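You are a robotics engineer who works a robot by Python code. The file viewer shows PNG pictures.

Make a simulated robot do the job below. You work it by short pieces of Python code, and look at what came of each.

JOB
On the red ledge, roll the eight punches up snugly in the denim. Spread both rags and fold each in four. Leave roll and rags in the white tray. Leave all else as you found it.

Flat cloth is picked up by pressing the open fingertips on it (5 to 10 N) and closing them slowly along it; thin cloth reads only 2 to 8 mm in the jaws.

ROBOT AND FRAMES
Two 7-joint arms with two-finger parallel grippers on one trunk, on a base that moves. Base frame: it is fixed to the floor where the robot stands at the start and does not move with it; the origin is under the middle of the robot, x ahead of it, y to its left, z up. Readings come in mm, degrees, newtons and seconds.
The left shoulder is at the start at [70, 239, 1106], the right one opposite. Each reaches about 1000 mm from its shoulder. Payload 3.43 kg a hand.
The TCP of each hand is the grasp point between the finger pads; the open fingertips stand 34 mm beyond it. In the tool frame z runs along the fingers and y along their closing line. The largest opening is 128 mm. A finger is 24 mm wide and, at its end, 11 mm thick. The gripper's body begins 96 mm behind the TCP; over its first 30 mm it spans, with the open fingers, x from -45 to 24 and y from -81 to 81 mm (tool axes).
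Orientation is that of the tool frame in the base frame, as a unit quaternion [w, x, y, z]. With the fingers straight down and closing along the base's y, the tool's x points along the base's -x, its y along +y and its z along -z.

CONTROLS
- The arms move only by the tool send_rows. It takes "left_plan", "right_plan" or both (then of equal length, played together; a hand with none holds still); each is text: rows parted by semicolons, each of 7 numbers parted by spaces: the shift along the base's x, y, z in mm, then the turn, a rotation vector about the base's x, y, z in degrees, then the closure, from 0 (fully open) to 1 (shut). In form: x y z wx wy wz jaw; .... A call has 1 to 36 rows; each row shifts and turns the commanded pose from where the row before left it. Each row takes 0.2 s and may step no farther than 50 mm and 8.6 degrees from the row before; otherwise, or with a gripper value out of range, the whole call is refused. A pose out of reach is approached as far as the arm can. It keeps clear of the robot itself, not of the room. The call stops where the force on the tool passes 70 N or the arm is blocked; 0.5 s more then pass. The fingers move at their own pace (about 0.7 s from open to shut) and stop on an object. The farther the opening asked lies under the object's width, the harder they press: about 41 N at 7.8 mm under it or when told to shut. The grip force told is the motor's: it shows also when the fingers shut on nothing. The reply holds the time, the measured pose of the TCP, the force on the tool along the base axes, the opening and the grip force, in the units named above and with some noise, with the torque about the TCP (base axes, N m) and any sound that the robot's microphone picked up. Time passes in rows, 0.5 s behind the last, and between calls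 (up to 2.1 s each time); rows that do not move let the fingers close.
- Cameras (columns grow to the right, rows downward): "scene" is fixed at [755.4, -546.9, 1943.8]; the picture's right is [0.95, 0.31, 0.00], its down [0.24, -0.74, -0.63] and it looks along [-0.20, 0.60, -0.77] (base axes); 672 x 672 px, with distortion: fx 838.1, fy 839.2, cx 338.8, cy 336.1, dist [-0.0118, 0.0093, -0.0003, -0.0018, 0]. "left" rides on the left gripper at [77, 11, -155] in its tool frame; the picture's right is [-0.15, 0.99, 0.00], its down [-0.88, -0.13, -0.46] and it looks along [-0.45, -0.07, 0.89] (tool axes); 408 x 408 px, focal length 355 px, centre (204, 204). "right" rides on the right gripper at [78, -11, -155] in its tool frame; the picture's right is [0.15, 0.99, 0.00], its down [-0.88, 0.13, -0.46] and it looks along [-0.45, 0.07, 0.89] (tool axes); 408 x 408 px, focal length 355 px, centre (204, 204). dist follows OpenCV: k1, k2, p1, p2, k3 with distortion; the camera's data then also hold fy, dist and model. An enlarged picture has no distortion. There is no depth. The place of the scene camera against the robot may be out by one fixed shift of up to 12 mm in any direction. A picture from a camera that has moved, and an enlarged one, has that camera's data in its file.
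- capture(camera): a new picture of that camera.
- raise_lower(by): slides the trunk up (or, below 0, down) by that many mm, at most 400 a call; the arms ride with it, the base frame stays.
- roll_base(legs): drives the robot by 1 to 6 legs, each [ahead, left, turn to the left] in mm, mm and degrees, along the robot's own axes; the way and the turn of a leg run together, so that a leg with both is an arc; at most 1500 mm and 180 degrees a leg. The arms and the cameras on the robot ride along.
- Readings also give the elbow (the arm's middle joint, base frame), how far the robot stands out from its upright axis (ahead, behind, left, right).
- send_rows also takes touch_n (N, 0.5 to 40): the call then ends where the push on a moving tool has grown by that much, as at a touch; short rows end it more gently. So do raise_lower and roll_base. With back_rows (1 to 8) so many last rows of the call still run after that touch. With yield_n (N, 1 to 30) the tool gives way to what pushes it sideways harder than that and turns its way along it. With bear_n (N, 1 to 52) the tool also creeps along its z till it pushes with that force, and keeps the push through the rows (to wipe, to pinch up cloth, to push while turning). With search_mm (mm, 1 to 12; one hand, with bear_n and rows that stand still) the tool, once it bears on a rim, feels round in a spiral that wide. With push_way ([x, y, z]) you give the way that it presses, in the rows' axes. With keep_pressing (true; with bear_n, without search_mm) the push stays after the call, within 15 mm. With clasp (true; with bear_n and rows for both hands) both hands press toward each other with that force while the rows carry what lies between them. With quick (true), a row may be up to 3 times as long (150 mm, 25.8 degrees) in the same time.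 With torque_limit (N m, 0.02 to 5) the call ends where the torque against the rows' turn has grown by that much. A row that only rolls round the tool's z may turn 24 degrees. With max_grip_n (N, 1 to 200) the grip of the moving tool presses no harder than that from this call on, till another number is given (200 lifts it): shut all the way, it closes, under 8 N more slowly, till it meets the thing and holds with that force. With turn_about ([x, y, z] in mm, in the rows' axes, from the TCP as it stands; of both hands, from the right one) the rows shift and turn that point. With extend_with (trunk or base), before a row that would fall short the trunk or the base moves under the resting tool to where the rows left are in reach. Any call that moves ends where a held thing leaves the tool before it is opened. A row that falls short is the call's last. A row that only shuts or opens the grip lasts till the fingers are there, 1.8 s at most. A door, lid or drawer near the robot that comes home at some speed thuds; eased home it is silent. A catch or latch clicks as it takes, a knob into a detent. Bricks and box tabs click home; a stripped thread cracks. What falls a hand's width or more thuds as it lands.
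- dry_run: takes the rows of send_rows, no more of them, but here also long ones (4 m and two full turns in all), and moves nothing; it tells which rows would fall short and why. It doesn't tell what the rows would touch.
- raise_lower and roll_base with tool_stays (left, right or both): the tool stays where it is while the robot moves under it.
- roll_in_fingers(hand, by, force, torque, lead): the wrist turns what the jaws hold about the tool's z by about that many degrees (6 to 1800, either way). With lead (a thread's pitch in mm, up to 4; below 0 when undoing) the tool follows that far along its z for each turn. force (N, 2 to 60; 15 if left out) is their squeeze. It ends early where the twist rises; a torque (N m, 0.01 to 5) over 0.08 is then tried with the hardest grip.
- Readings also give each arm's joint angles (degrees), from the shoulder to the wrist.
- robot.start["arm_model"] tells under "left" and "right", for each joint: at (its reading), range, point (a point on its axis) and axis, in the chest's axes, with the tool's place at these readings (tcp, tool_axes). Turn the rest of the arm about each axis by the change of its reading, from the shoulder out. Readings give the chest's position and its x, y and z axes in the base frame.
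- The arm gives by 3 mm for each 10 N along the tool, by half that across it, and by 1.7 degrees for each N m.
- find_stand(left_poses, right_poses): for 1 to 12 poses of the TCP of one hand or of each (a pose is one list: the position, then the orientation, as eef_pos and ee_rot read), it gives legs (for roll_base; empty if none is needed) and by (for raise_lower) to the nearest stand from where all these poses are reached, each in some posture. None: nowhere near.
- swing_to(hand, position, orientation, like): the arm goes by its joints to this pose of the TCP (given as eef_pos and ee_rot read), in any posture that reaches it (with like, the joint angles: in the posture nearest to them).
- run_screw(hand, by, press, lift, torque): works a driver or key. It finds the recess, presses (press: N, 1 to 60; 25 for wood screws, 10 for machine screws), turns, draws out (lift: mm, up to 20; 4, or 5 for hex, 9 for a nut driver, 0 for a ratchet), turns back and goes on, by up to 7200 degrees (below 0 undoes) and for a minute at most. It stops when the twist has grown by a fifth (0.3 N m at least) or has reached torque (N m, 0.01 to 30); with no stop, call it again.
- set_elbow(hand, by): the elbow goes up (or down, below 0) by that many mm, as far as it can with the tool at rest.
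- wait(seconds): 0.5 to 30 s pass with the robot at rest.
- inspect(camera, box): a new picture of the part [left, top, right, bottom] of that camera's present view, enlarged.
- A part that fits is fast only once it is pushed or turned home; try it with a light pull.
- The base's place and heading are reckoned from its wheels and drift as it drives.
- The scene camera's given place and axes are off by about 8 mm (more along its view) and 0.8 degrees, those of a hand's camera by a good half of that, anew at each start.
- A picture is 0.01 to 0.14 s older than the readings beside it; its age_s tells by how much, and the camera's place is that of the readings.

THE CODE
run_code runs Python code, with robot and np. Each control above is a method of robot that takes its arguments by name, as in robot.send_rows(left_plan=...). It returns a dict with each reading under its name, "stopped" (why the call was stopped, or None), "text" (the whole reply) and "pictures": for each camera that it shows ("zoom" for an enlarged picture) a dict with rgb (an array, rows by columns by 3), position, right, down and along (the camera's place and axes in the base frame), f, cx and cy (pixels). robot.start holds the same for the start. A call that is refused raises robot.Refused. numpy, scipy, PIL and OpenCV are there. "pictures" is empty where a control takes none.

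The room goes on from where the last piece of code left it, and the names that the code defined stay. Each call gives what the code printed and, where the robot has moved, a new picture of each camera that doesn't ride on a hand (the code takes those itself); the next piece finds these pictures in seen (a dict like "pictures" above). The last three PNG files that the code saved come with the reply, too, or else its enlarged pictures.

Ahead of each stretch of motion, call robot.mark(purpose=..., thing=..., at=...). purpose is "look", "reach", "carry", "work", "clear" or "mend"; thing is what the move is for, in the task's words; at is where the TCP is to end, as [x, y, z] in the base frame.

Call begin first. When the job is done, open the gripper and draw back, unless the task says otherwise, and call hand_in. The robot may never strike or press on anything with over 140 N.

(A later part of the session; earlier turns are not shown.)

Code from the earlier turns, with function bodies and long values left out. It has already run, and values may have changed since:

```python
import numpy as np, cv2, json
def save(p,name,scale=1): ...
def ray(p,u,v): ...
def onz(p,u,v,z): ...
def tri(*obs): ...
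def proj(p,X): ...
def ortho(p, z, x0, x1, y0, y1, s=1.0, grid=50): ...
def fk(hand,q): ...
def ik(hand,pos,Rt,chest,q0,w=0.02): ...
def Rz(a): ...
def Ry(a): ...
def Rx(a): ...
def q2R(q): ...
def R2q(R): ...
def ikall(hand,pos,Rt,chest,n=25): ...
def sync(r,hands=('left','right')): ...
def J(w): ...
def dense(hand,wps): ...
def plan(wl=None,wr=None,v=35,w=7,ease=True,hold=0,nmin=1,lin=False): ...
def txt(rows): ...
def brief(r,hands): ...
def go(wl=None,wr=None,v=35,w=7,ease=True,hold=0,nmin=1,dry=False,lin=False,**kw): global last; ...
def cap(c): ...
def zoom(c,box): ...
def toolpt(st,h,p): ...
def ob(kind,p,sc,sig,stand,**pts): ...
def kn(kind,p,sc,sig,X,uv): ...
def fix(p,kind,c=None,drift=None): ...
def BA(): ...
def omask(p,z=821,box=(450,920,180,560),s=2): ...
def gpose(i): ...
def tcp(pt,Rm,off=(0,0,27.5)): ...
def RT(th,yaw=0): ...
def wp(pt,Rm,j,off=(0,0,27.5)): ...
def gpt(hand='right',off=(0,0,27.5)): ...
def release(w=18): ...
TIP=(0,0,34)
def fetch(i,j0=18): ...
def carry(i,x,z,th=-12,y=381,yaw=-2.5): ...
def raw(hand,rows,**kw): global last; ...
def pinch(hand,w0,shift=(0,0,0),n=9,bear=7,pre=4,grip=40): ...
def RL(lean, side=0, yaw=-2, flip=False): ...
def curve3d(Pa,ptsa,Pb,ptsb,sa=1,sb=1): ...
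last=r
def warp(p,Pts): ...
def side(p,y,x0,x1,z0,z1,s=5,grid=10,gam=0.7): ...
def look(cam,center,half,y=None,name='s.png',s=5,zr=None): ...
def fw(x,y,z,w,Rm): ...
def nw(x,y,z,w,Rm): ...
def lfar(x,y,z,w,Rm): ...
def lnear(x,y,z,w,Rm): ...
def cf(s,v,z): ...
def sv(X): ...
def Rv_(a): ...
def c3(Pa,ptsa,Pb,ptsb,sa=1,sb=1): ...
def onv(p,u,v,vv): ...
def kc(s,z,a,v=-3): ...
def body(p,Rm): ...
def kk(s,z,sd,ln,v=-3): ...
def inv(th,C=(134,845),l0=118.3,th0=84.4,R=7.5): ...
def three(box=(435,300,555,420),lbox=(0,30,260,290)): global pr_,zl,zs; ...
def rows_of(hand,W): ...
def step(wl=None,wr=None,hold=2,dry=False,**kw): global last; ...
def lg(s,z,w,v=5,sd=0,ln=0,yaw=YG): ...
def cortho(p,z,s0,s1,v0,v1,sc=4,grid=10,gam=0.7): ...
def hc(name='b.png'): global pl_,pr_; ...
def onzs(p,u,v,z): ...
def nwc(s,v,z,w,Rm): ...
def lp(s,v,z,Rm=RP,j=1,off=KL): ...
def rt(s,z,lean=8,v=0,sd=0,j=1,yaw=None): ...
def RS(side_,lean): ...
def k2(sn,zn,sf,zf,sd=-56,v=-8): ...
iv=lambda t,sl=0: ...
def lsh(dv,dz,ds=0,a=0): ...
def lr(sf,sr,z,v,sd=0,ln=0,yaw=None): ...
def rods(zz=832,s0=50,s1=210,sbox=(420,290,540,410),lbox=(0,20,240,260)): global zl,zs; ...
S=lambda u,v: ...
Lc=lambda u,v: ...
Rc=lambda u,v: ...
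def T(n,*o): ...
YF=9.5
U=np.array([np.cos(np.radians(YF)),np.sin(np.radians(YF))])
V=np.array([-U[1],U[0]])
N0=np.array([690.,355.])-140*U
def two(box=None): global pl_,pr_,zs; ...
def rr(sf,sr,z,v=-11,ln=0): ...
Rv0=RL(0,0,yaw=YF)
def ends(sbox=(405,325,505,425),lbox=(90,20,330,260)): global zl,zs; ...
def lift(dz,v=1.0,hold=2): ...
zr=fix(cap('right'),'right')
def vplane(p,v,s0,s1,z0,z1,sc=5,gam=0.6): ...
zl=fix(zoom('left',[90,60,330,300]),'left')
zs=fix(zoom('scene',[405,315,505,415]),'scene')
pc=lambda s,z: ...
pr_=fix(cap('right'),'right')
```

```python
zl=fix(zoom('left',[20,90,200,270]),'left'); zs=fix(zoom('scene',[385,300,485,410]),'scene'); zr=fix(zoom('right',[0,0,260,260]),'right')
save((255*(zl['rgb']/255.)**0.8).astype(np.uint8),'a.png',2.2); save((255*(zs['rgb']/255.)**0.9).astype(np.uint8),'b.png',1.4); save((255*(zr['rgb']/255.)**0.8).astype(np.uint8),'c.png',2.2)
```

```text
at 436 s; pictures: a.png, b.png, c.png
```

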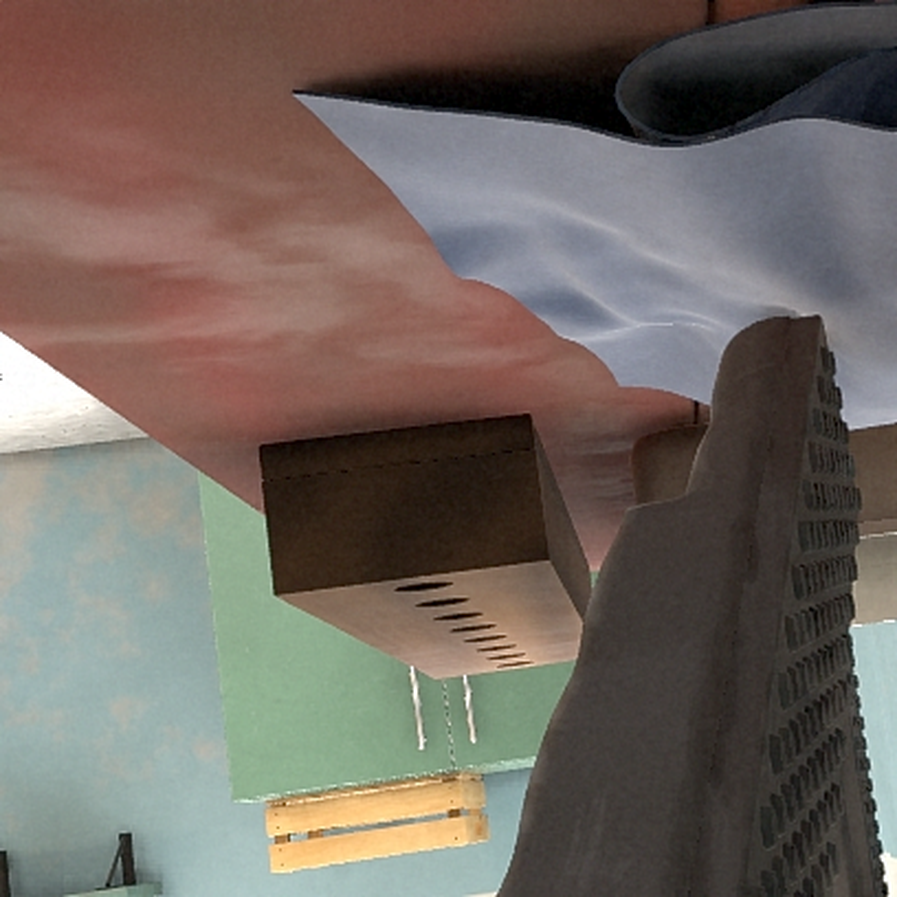

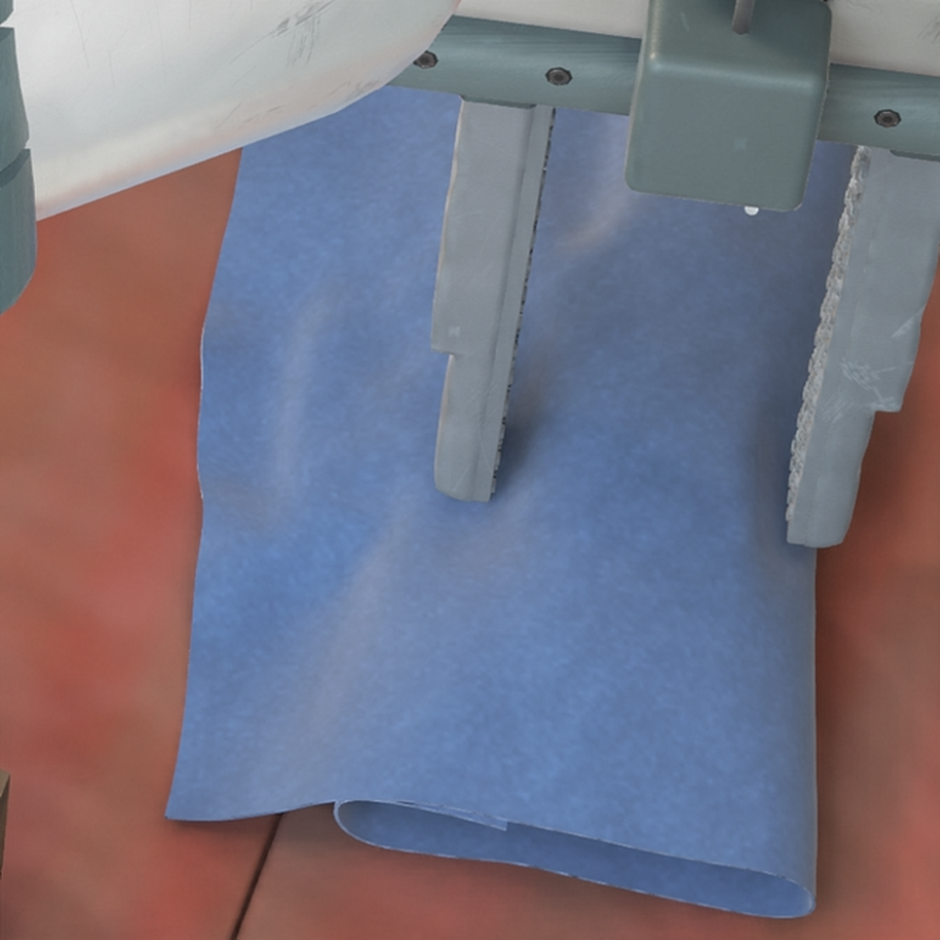

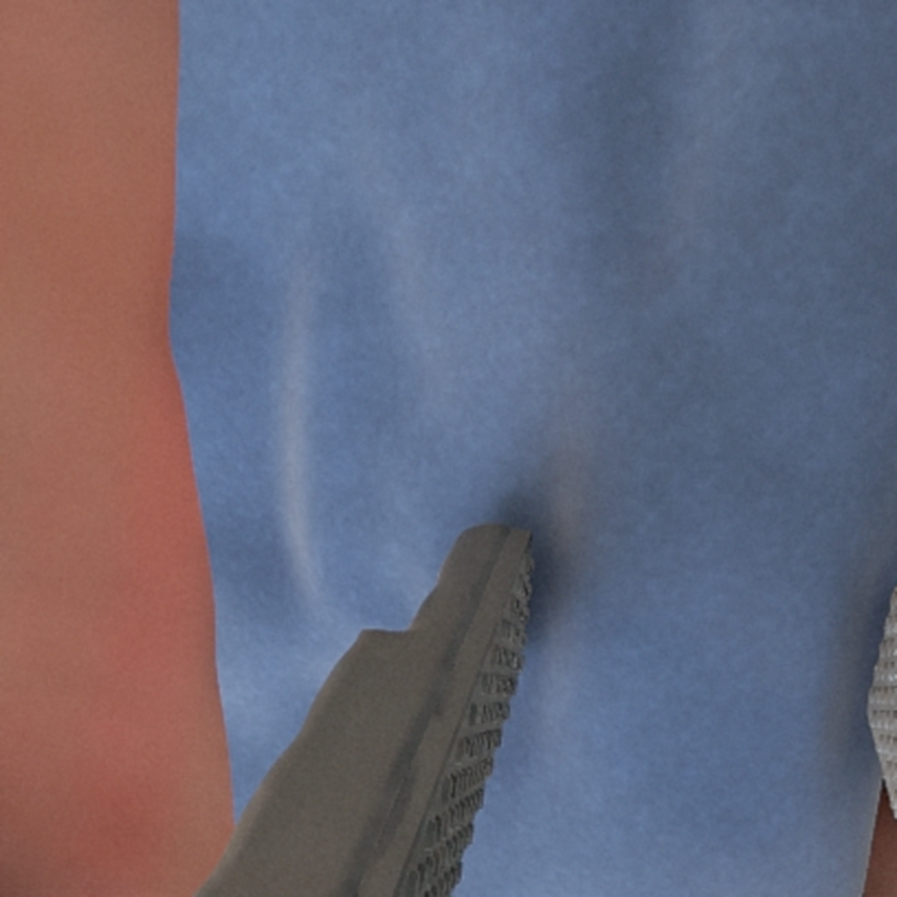

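```python
LE=[(295,92),(340,140),(390,195),(430,240),(455,275),(480,282),(510,297),(540,322),(556,338),(580,347),(605,370),(618,387)]
c3(zr,[(180,20),(177,150),(171,280),(172,350),(188,430),(203,520),(214,610),(220,700),(232,800)],zl,LE,2.2,2.2)
c3(zr,[(180,20),(177,150),(171,280),(172,350),(188,430),(203,520),(214,610),(220,700),(232,800)],zs,[(243,148),(228,220),(212,290),(201,340),(200,400),(197,460),(203,505),(194,590),(186,690),(176,770),(165,818)],2.2,1.4)
T('A-',(zs,165/1.4,818/1.4),(zl,618/2.2,387/2.2))
```

```text
(180, 20) [ 25.8  64.4 822.3] 0.0 [374.6 178.1]
(177, 150) [ 24.3  47.1 821.5] 0.0 [401.2 207.6]
(171, 280) [ 21.8  27.8 819.3] 0.0 [421.8 230.8]
(172, 350) [ 22.8  17.8 822.8] 0.0 [447.  263.8]
(188, 430) [ 24.9   5.3 823. ] 0.0 [477.3 281.3]
(203, 520) [ 26.4 -10.2 821.9] 0.0 [506.6 295.3]
(214, 610) [ 28.2 -26.  823.1] 0.0 [536.4 319. ]
(220, 700) [ 28.9 -43.4 823.5] 0.0 [560.  339.5]
(232, 800) [ 29.9 -65.6 821.6] 0.0 [586.8 353.2]
(180, 20) [ 25.4  64.4 821.4] 0.0 [234.  191.3]
(177, 150) [ 24.5  47.2 821.9] 0.0 [220.5 253. ]
(171, 280) [ 23.5  28.7 823.9] 0.0 [206.4 315.4]
(172, 350) [ 23.5  18.2 824.7] 0.0 [200.8 352.6]
(188, 430) [ 24.9   5.3 822.9] 0.0 [199.6 408.8]
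(203, 520) [ 26.5 -10.2 822. ] 0.0 [198.7 472.8]
(214, 610) [ 28.5 -25.7 823.8] 0.0 [200.4 529.4]
(220, 700) [ 29.1 -43.2 823.9] 0.0 [193.3 599. ]
(232, 800) [ 30.1 -65.2 822.1] 0.0 [185.4 694.8]
A- [ 30.1 -95.9 823.4] [0.4, 0.4]
at 436 s; pictures: none, as the robot has not moved
```

```python
wr=[lg(112,856,70,v=-14,yaw=YF),lg(110,878,86,v=-75,sd=14,yaw=YF),lg(108,880,92,v=-112,sd=24,yaw=YF),lg(108,880,92,v=-113,sd=24,yaw=YF),lg(108,880,92,v=-113,sd=24,yaw=YF)]
wl=[lg(100,890,14,v=138,sd=-53,ln=2,yaw=YF),lg(62,888,20,v=112,sd=-32,ln=1,yaw=YF),lg(32,872,26,v=45,sd=-10,yaw=YF),lg(24,846,26,v=6,yaw=YF),lg(23.5,824.5,26,v=3,yaw=YF)]
robot.mark(purpose='reach',thing='denim tail',at=[float(x) for x in wl[-1][0]])
go(wl,wr,v=[12,26,26,20,9],w=7,hold=1,dry=True)
go(wl,wr,v=[12,26,26,20,9],w=7,hold=1)
zl=fix(zoom('left',[100,60,320,280]),'left'); save((255*(zl['rgb']/255.)**0.7).astype(np.uint8),'b.png',2)
```

```text
16 rows: every row is in reach
t=439.9 stopped=None
 left pos [573.7 337.4 858.7] err [-0.9 -1.3  0.2] [-0.2  0.1 -0.1] F [0.2, 0.8, 0.3] T [-0.15, 0.02, -0.01] w 26.2 g 0.1 q [ 106   18 -111  113   98  -70   11] el [544.0, 657.0, 1209.0]
 right pos [679.4 225.1 911.3] err [0.  0.5 0.2] [ 0.1 -0.2 -0. ] F [0.8, -1.6, 0.9] T [0.22, 0.12, 0.04] w 90.4 g 0.0 q [ 106   35 -110   99  -62   59  -45] el [499.0, -141.0, 1197.0]
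 left joints allow a turn about the tool's z of: [180.0, -180.0] | right joints allow a turn about the tool's z of: [240.0, -130.0]
at 440 s; pictures: scene, b.png
```

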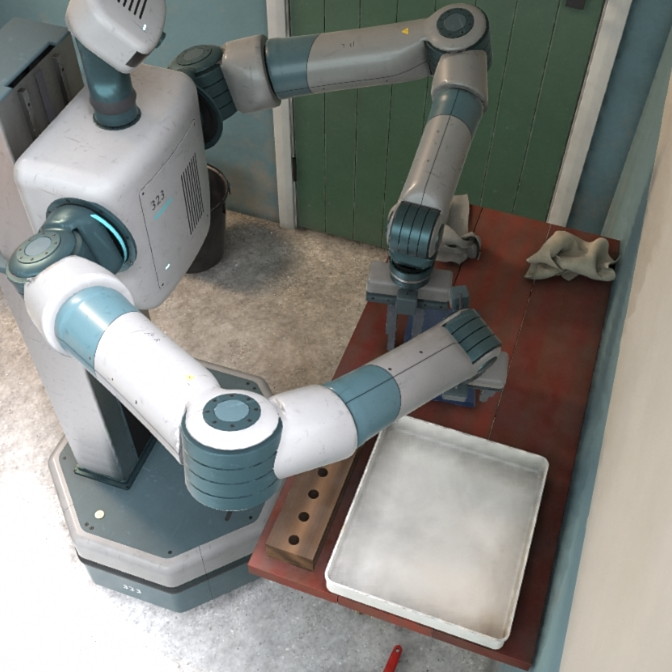

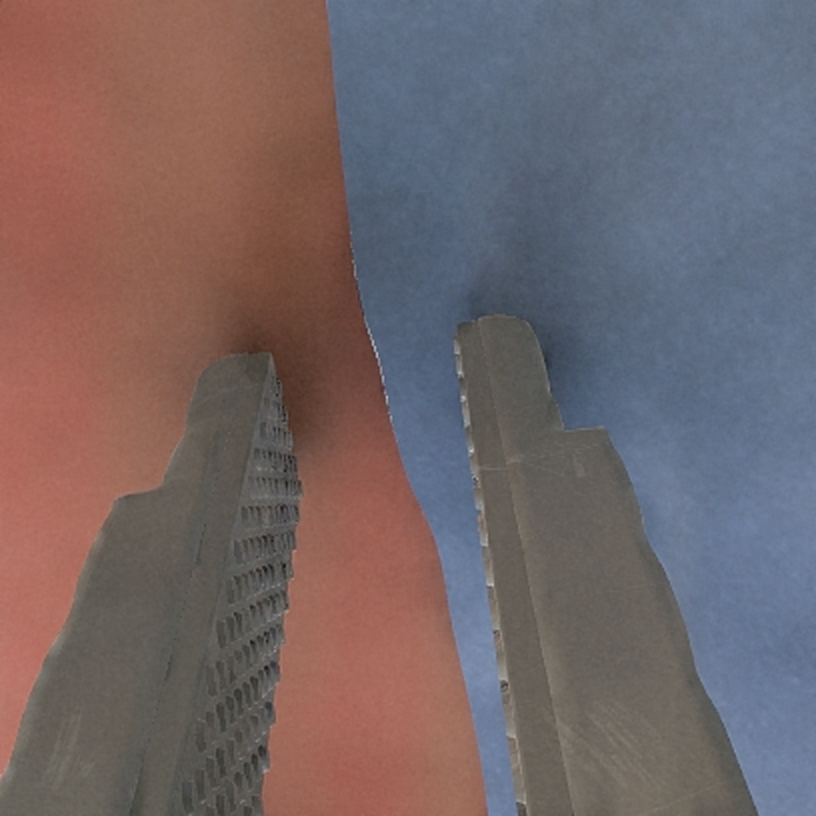

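```python
robot.mark(purpose='work',thing='denim tail',at=[float(x) for x in cf(12,3,856)])
pinch('left',26,12*np.r_[U,0],n=7,bear=6,pre=3,grip=40)
raw('left',[[0,0,4,0,0,0,1],[0,0,6,0,0,0,1],[0,0,3,0,0,0,1]])
print(sv(gpt('left',TIP)))
if last['left_grip_width']>1:
    wl=[rt(35,833,20,3),rt(35,833,40,3),rt(35,832,45,3),rt(35,832,45,3)]
    wr=[lg(108,880,92,v=-112,sd=24,yaw=YF),lg(107,878,94,v=-80,sd=15,yaw=YF),lg(106,868,95,v=-35,sd=3,yaw=YF),lg(105,850,96,v=-21,yaw=YF)]
    go(wl,wr,v=[20,20,18,10],w=7,hold=1)
two([400,325,500,425])
save(np.hstack([cortho(zs,830,0,170,-120,120,4),cortho(pr_,830,0,170,-120,120,4)]),'c.png',1)
```

```text
t=442.4 stopped=None
 left pos [584.6 339.6 855.7] err [0. 0. 0.] [0. 0. 0.] F [-1.5, 0.2, 6.0] T [-0.18, 0.01, -0.03] w 1.4 g 19.8 q [ 105   18 -111  111   98  -70    9] el [545.0, 660.0, 1204.0]
 left joints allow a turn about the tool's z of: [180.0, -180.0]
t=443.4 stopped=None
 left pos [585.3 340.3 866.4] err [0. 0. 0.] [0. 0. 0.] F [0.1, 0.9, -0.9] T [-0.15, 0.01, -0.03] w 1.4 g 19.8 q [ 106   18 -110  112   99  -71    9] el [543.0, 662.0, 1210.0]
 left joints allow a turn about the tool's z of: [180.0, -190.0]
[ 34.2   2.6 832.4]
t=446.3 stopped=None
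 left pos [562.1 336.8 856.1] err [-0.1  0.1  0.1] [ 0.5 -0.1 -0.2] F [-0.5, -0.9, -2.7] T [0.23, -0.38, 0.14] w 1.4 g 19.6 q [ 109    0 -123  135   55  -92   60] el [550.0, 527.0, 1229.0]
 right pos [659.  329.4 884.3] err [0.1 0.9 0.3] [ 0.2 -0.1 -0. ] F [0.4, -0.5, 0.4] T [0.1, 0.07, -0.01] w 96.6 g 0.1 q [ 111   10 -118   94  -69   66  -24] el [544.0, 34.0, 1249.0]
 left joints allow a turn about the tool's z of: [110.0, -130.0] | right joints allow a turn about the tool's z of: [220.0, -150.0]
at 446 s; pictures: scene, b.png, a.png, c.png
```

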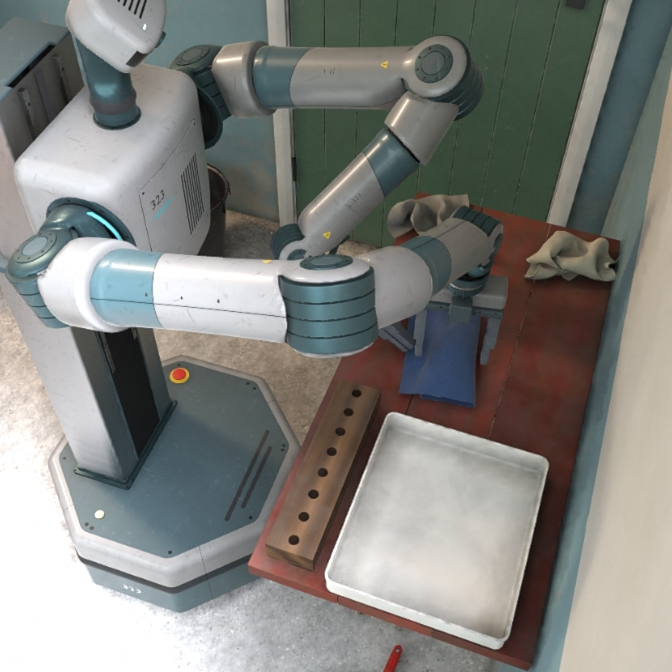

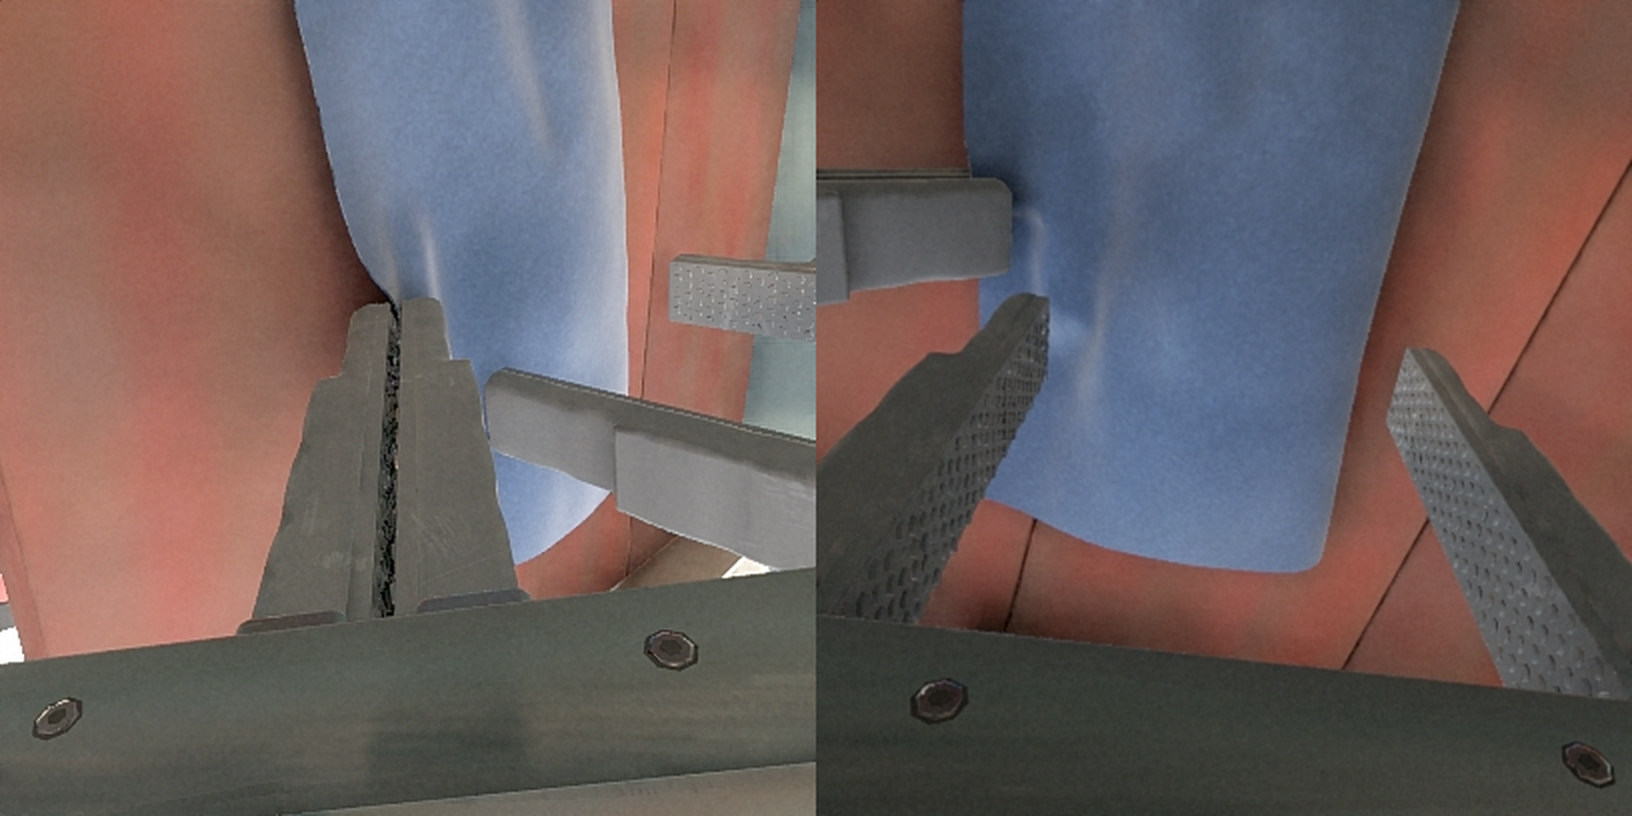

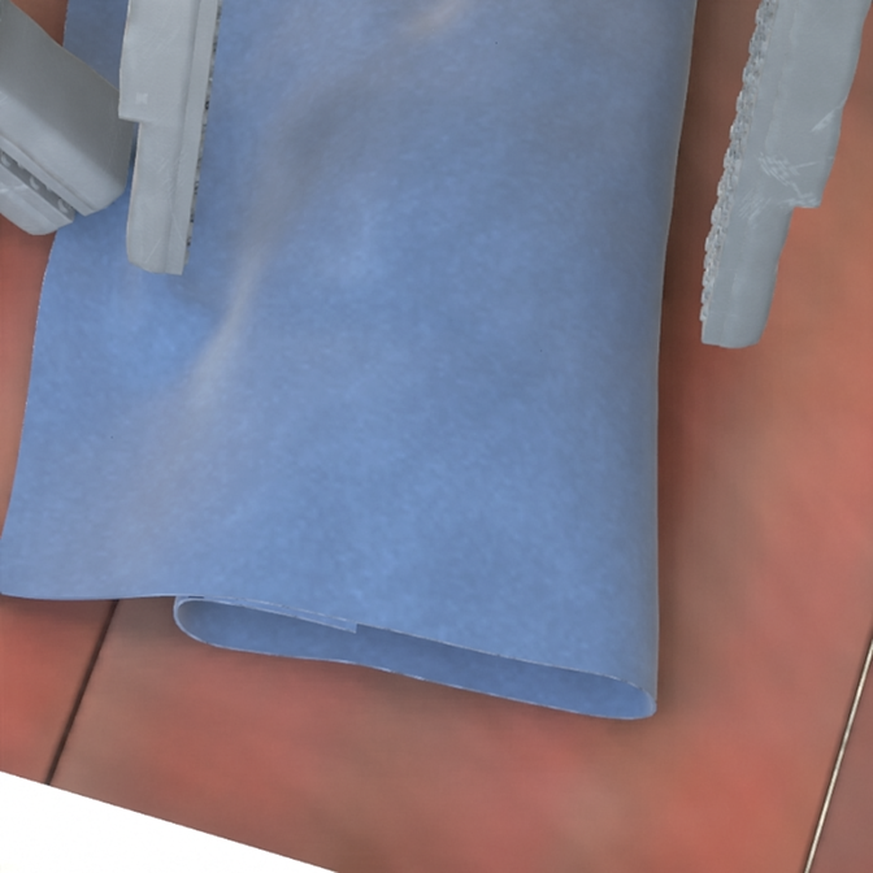

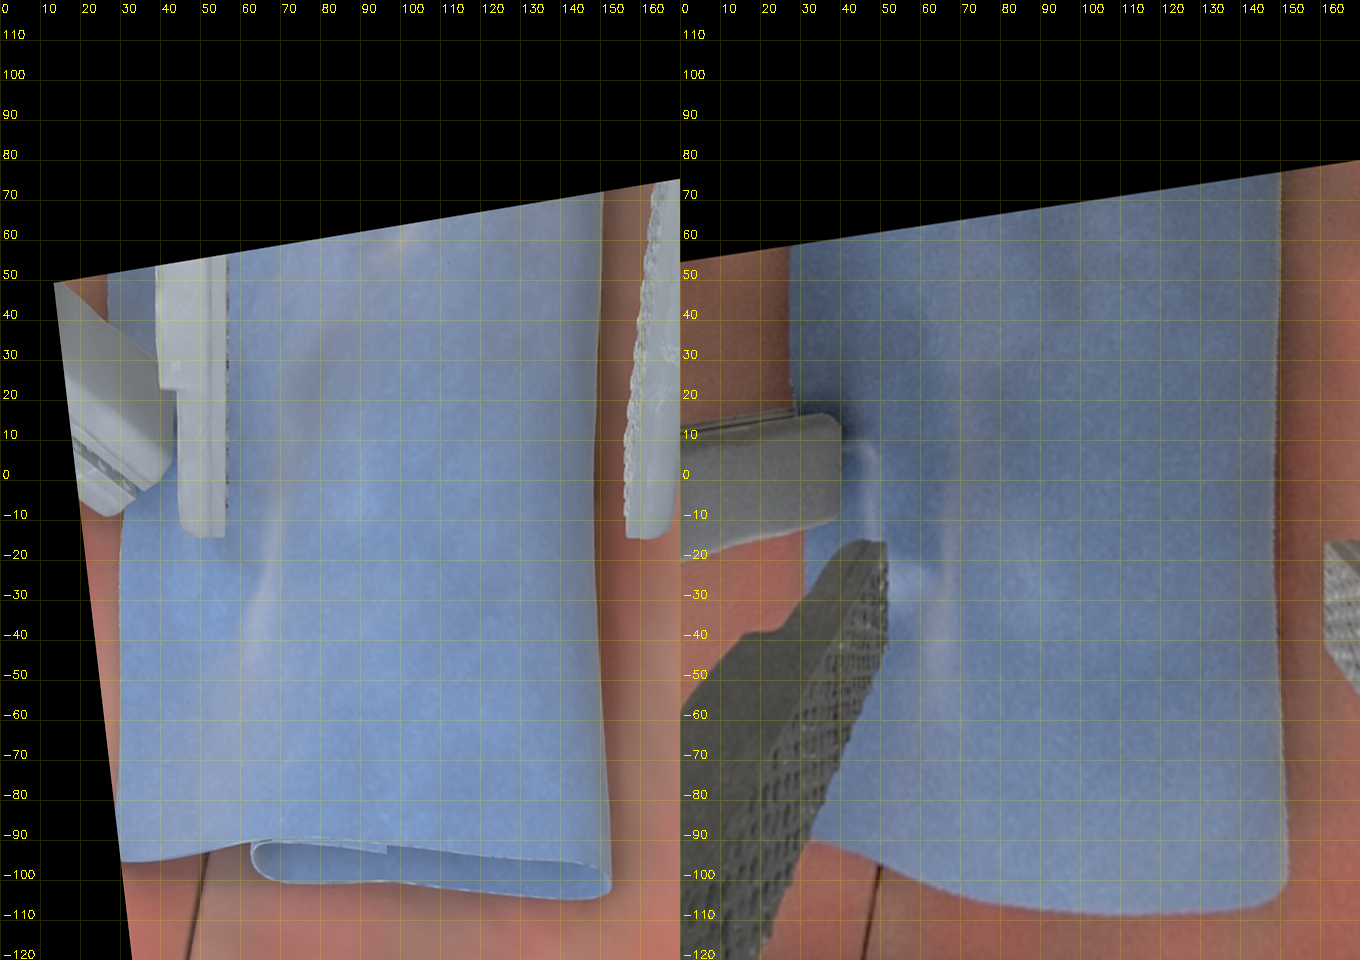

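```python
VG=-20
wr=[rr(57,153,836,VG),rr(57,153,824.5,VG),rr(65,152,824.5,VG),rr(72,151,824,VG)]
wl=[rt(35,832,45,3),rt(36,832,45,3),rt(36,832,45,3),rt(36,832,45,3)]
robot.mark(purpose='work',thing='denim roll',at=[float(x) for x in wr[-1][0]])
go(wl,wr,v=[7,5,2,1.5],w=5,hold=2)
two([400,325,500,425])
print(last['right_mean force'],last['left_mean force'])
```

```text
t=449.5 stopped=None
 left pos [563.6 336.6 856.1] err [ 0.4 -0.2  0.1] [ 0.5 -0.1 -0.2] F [1.2, -1.5, -3.1] T [0.21, -0.49, 0.08] w 1.4 g 19.7 q [ 109    0 -123  135   54  -92   60] el [550.0, 528.0, 1229.0]
 right pos [664.  331.5 858.6] err [-1.2  0.9  0.6] [ 0.4  0.4 -0. ] F [-3.5, 0.3, 1.0] T [0.07, 0.14, -0.01] w 77.5 g 1.5 q [ 109    9 -118   93  -70   65  -25] el [550.0, 39.0, 1229.0]
 left joints allow a turn about the tool's z of: [110.0, -130.0] | right joints allow a turn about the tool's z of: [210.0, -150.0]
[-3.66, 0.06, 1.08] [1.2, -1.53, -3.34]
at 450 s; pictures: scene, b.png, a.png
```

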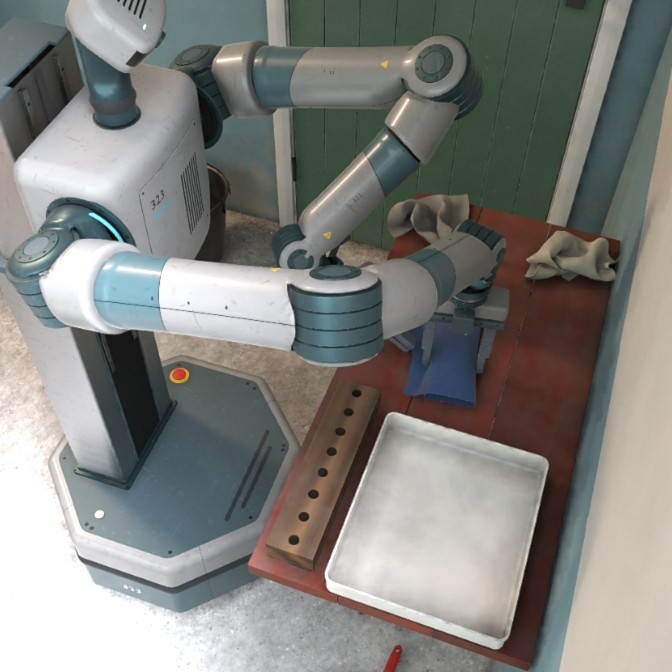

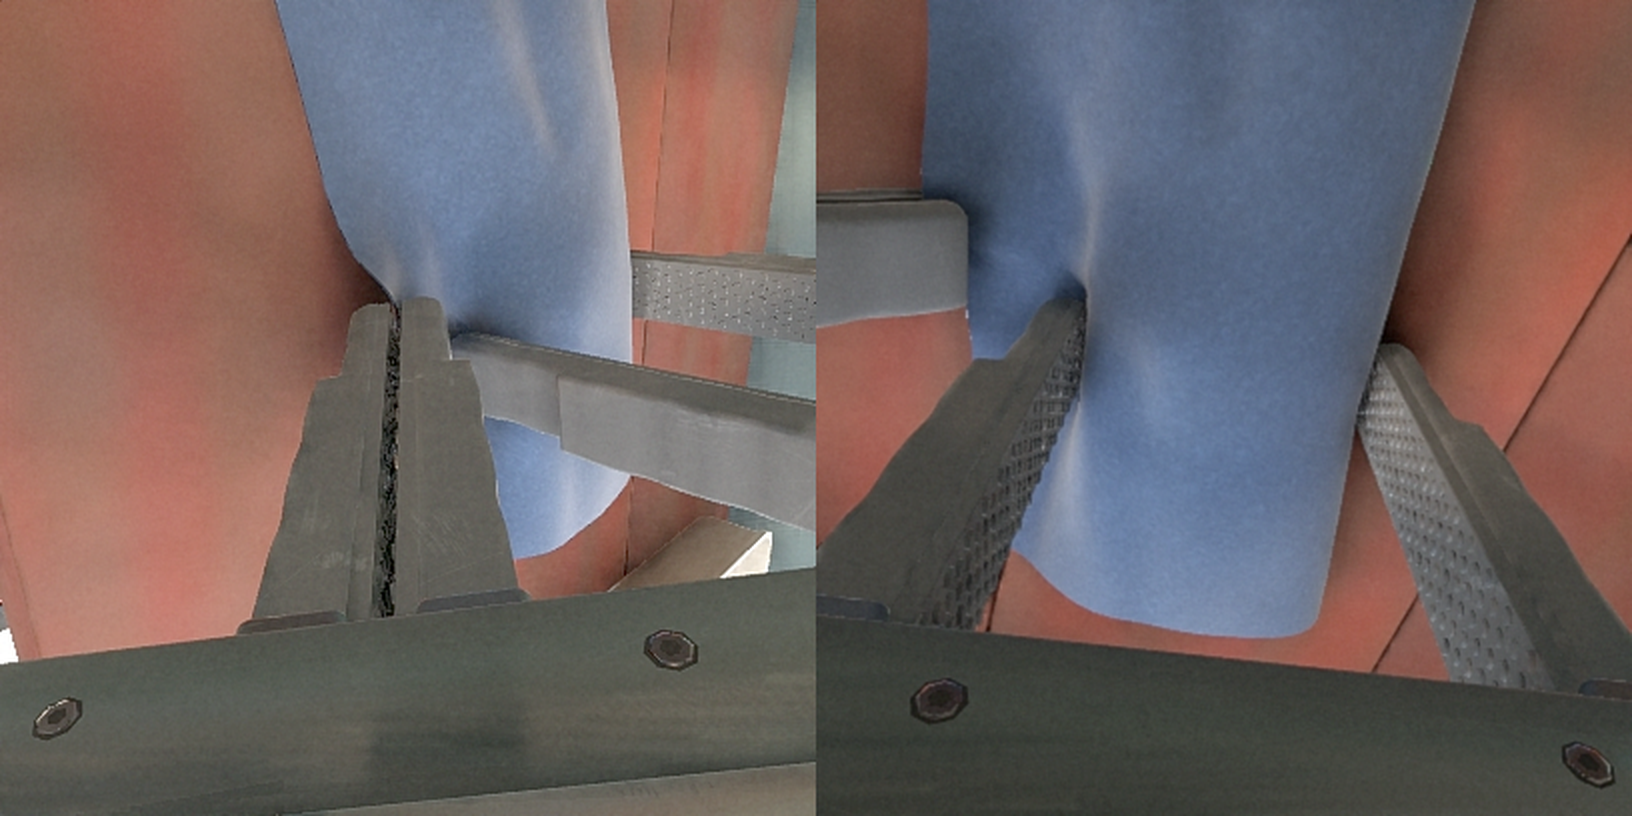

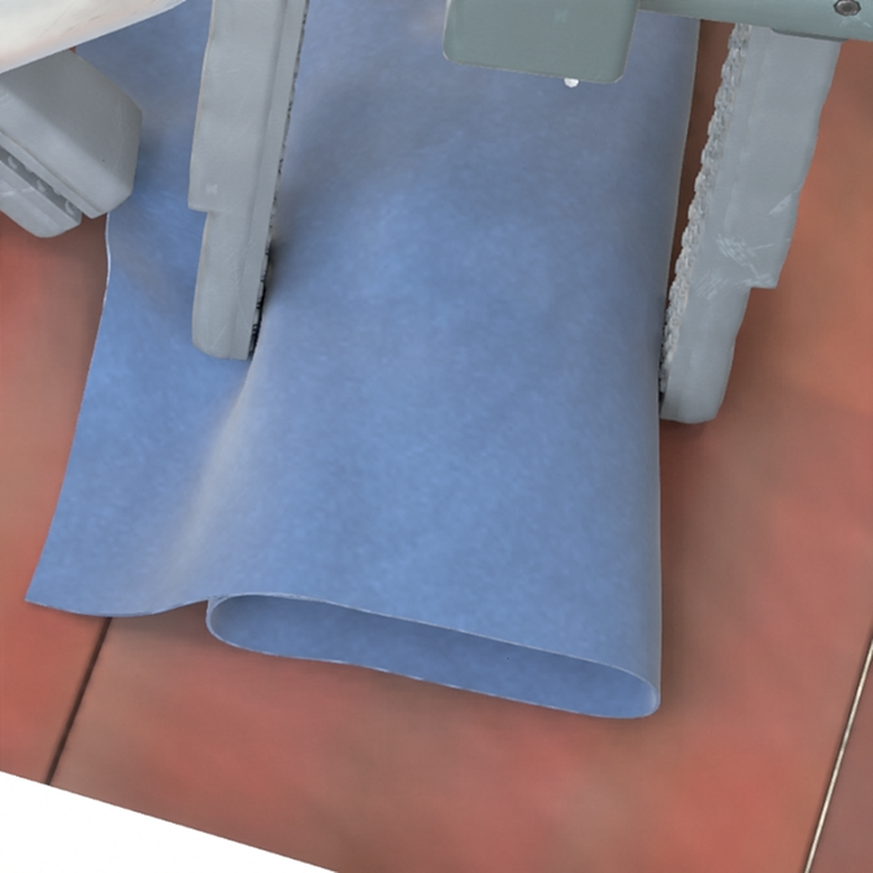

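```python
def pj(s,z,w,v=None): return (rr(s-10,s+10,z,VG if v is None else v)[0],Rv0,J(w) if w else 1)
wr=[pj(110.5,822.5,78),pj(110.5,822.5,77),pj(110.5,822.5,70),pj(110.5,823.5,60)]+[pj(110.5,823.5+1.5*k,50) for k in range(1,7)]
wl=[rt(38,832,45,3),rt(41,832,45,3),rt(44,832,45,3),rt(46,832,45,3)]+[rt(47,832+0.5*k,45,3) for k in range(1,7)]
step(wl,wr,hold=3)
two([400,325,500,425])
print(last['right_mean force'],last['left_mean force'])
```

```text
t=452.2 stopped=None
 left pos [574.3 338.5 858.8] err [ 0.2 -0.1 -0.2] [ 0.5 -0.1 -0.2] F [-0.1, -1.1, -3.2] T [0.2, -0.47, 0.07] w 1.4 g 20.0 q [ 110    1 -124  134   54  -90   58] el [549.0, 534.0, 1235.0]
 right pos [664.2 331.2 865.6] err [-0.   0.8 -0.9] [ 0.4 -0.  -0. ] F [-0.7, 0.6, -1.3] T [0.07, 0.11, -0.03] w 51.3 g 9.5 q [ 109    9 -118   93  -71   65  -24] el [549.0, 37.0, 1234.0]
 left joints allow a turn about the tool's z of: [110.0, -130.0] | right joints allow a turn about the tool's z of: [220.0, -150.0]
[-0.69, 0.17, -1.02] [-0.18, -1.27, -3.13]
at 452 s; pictures: scene, b.png, a.png
```

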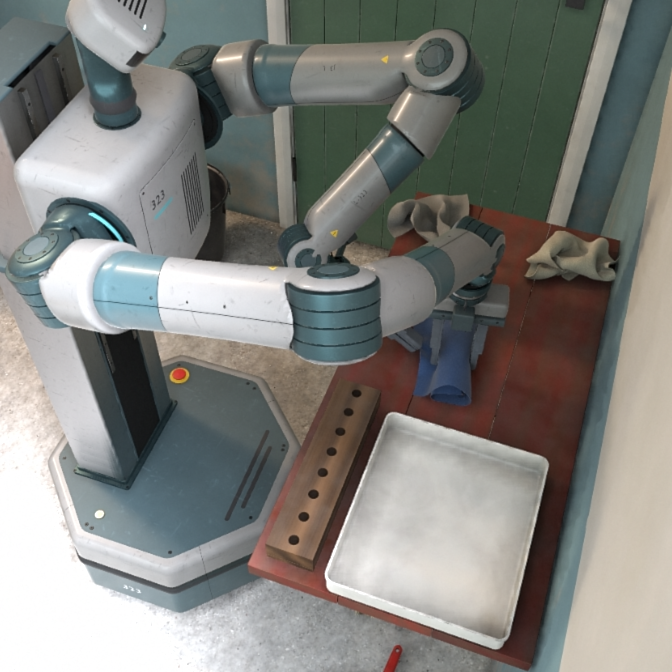

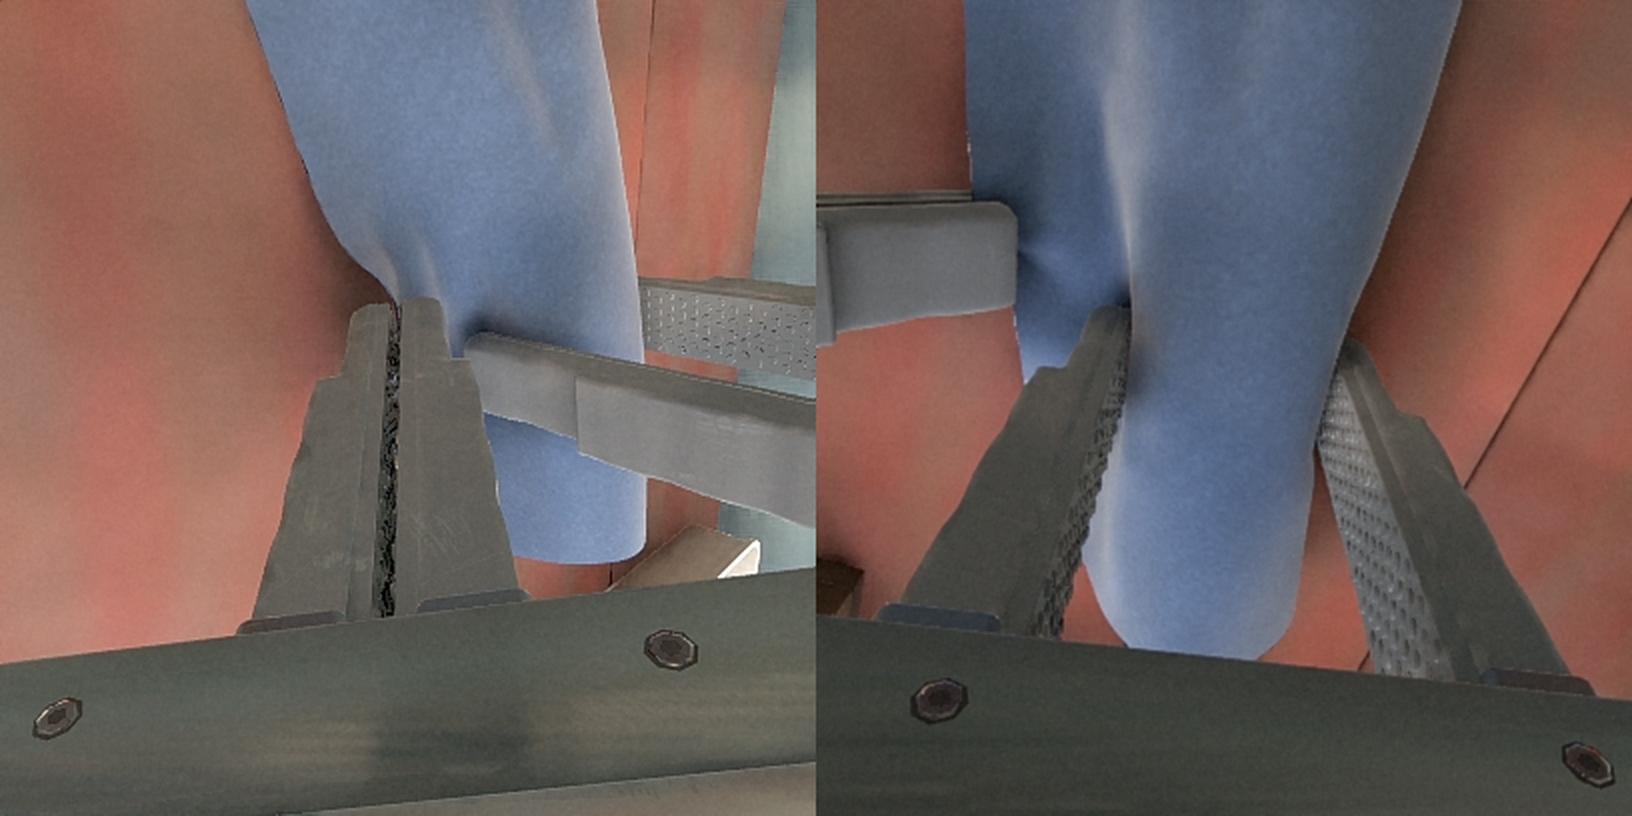

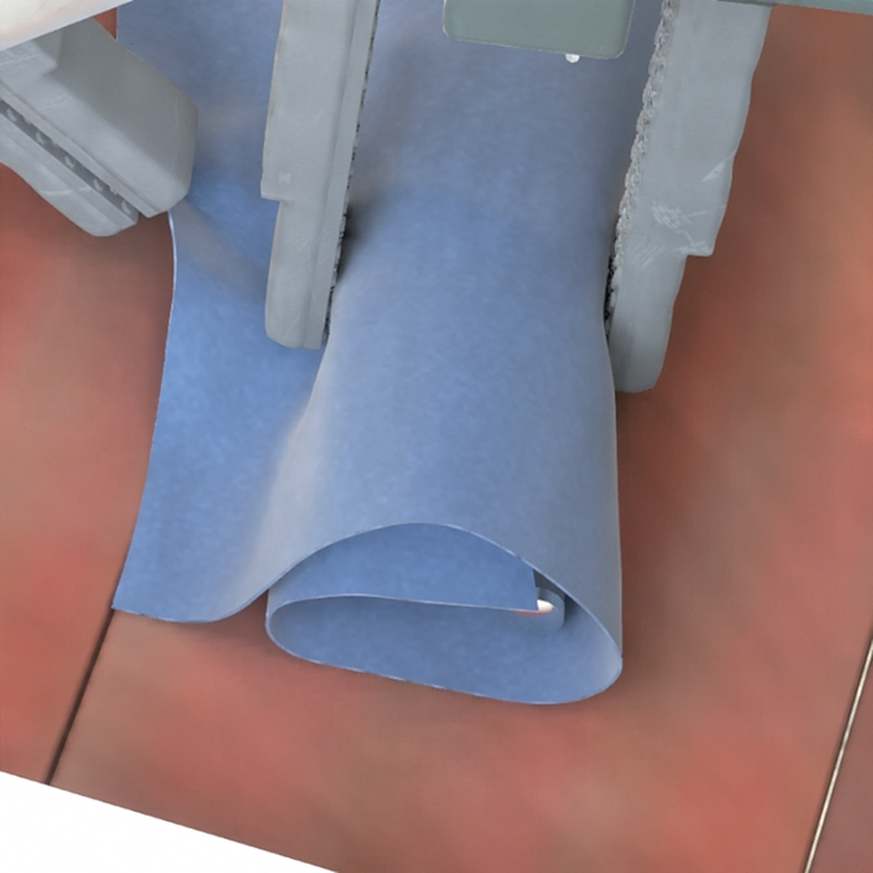

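```python
wr=[pj(110.5,830,50),pj(110.5,828,54.5),pj(110.5,826,54.5),pj(110.5,825.5,54.5)]
wl=[rt(47,834,45,3),rt(47,833,45,3),rt(46,832,45,3),rt(45,832,45,3)]
step(wl,wr,hold=1)
go([rt(17,831.5,45,2)],None,v=2.5,ease=False,touch_n=3.5)
print(sv(gpt('left',TIP)), last['right_force'], last['right_grip_width'], last['right_grasp_force'])
two([400,325,500,425])
```

```text
t=453.6 stopped=None
 left pos [572.1 337.9 855.6] err [ 0.  -0.4 -0.4] [ 0.5 -0.1 -0.2] F [-0.2, -1.4, -2.7] T [0.29, -0.36, 0.14] w 1.4 g 19.3 q [ 109    0 -124  134   54  -90   59] el [550.0, 532.0, 1232.0]
 right pos [663.9 331.3 859.8] err [-0.3  0.9  0.3] [ 0.4  0.1 -0. ] F [-0.2, -0.6, 1.0] T [0.13, 0.04, -0.01] w 54.4 g 0.1 q [ 109    9 -118   93  -71   65  -24] el [550.0, 38.0, 1230.0]
 left joints allow a turn about the tool's z of: [110.0, -130.0] | right joints allow a turn about the tool's z of: [210.0, -150.0]
t=455.8 stopped=stopped in row 9 (left hand): the force on the tool changed by as much as was asked; the commanded pose now lies on the row's line, as far along as the tool got
 left pos [558.9 335.1 855.8] err [14.3  2.4  0.3] [ 0.6 -0.2 -0.2] F [1.8, -1.3, -3.5] T [0.26, -0.53, 0.08] w 1.4 g 19.3 q [ 109   -1 -123  135   55  -92   61] el [550.0, 522.0, 1229.0]
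 left joints allow a turn about the tool's z of: [110.0, -130.0] | stopped in row 9 (left hand): the force on the tool changed by as much as was asked; the commanded pose now lies on the row's line, as far along as the tool got
[ 31.6   2.1 831.9] [-2.0, 0.2, 1.1] 54.7 2.4
at 456 s; pictures: scene, b.png, a.png
```

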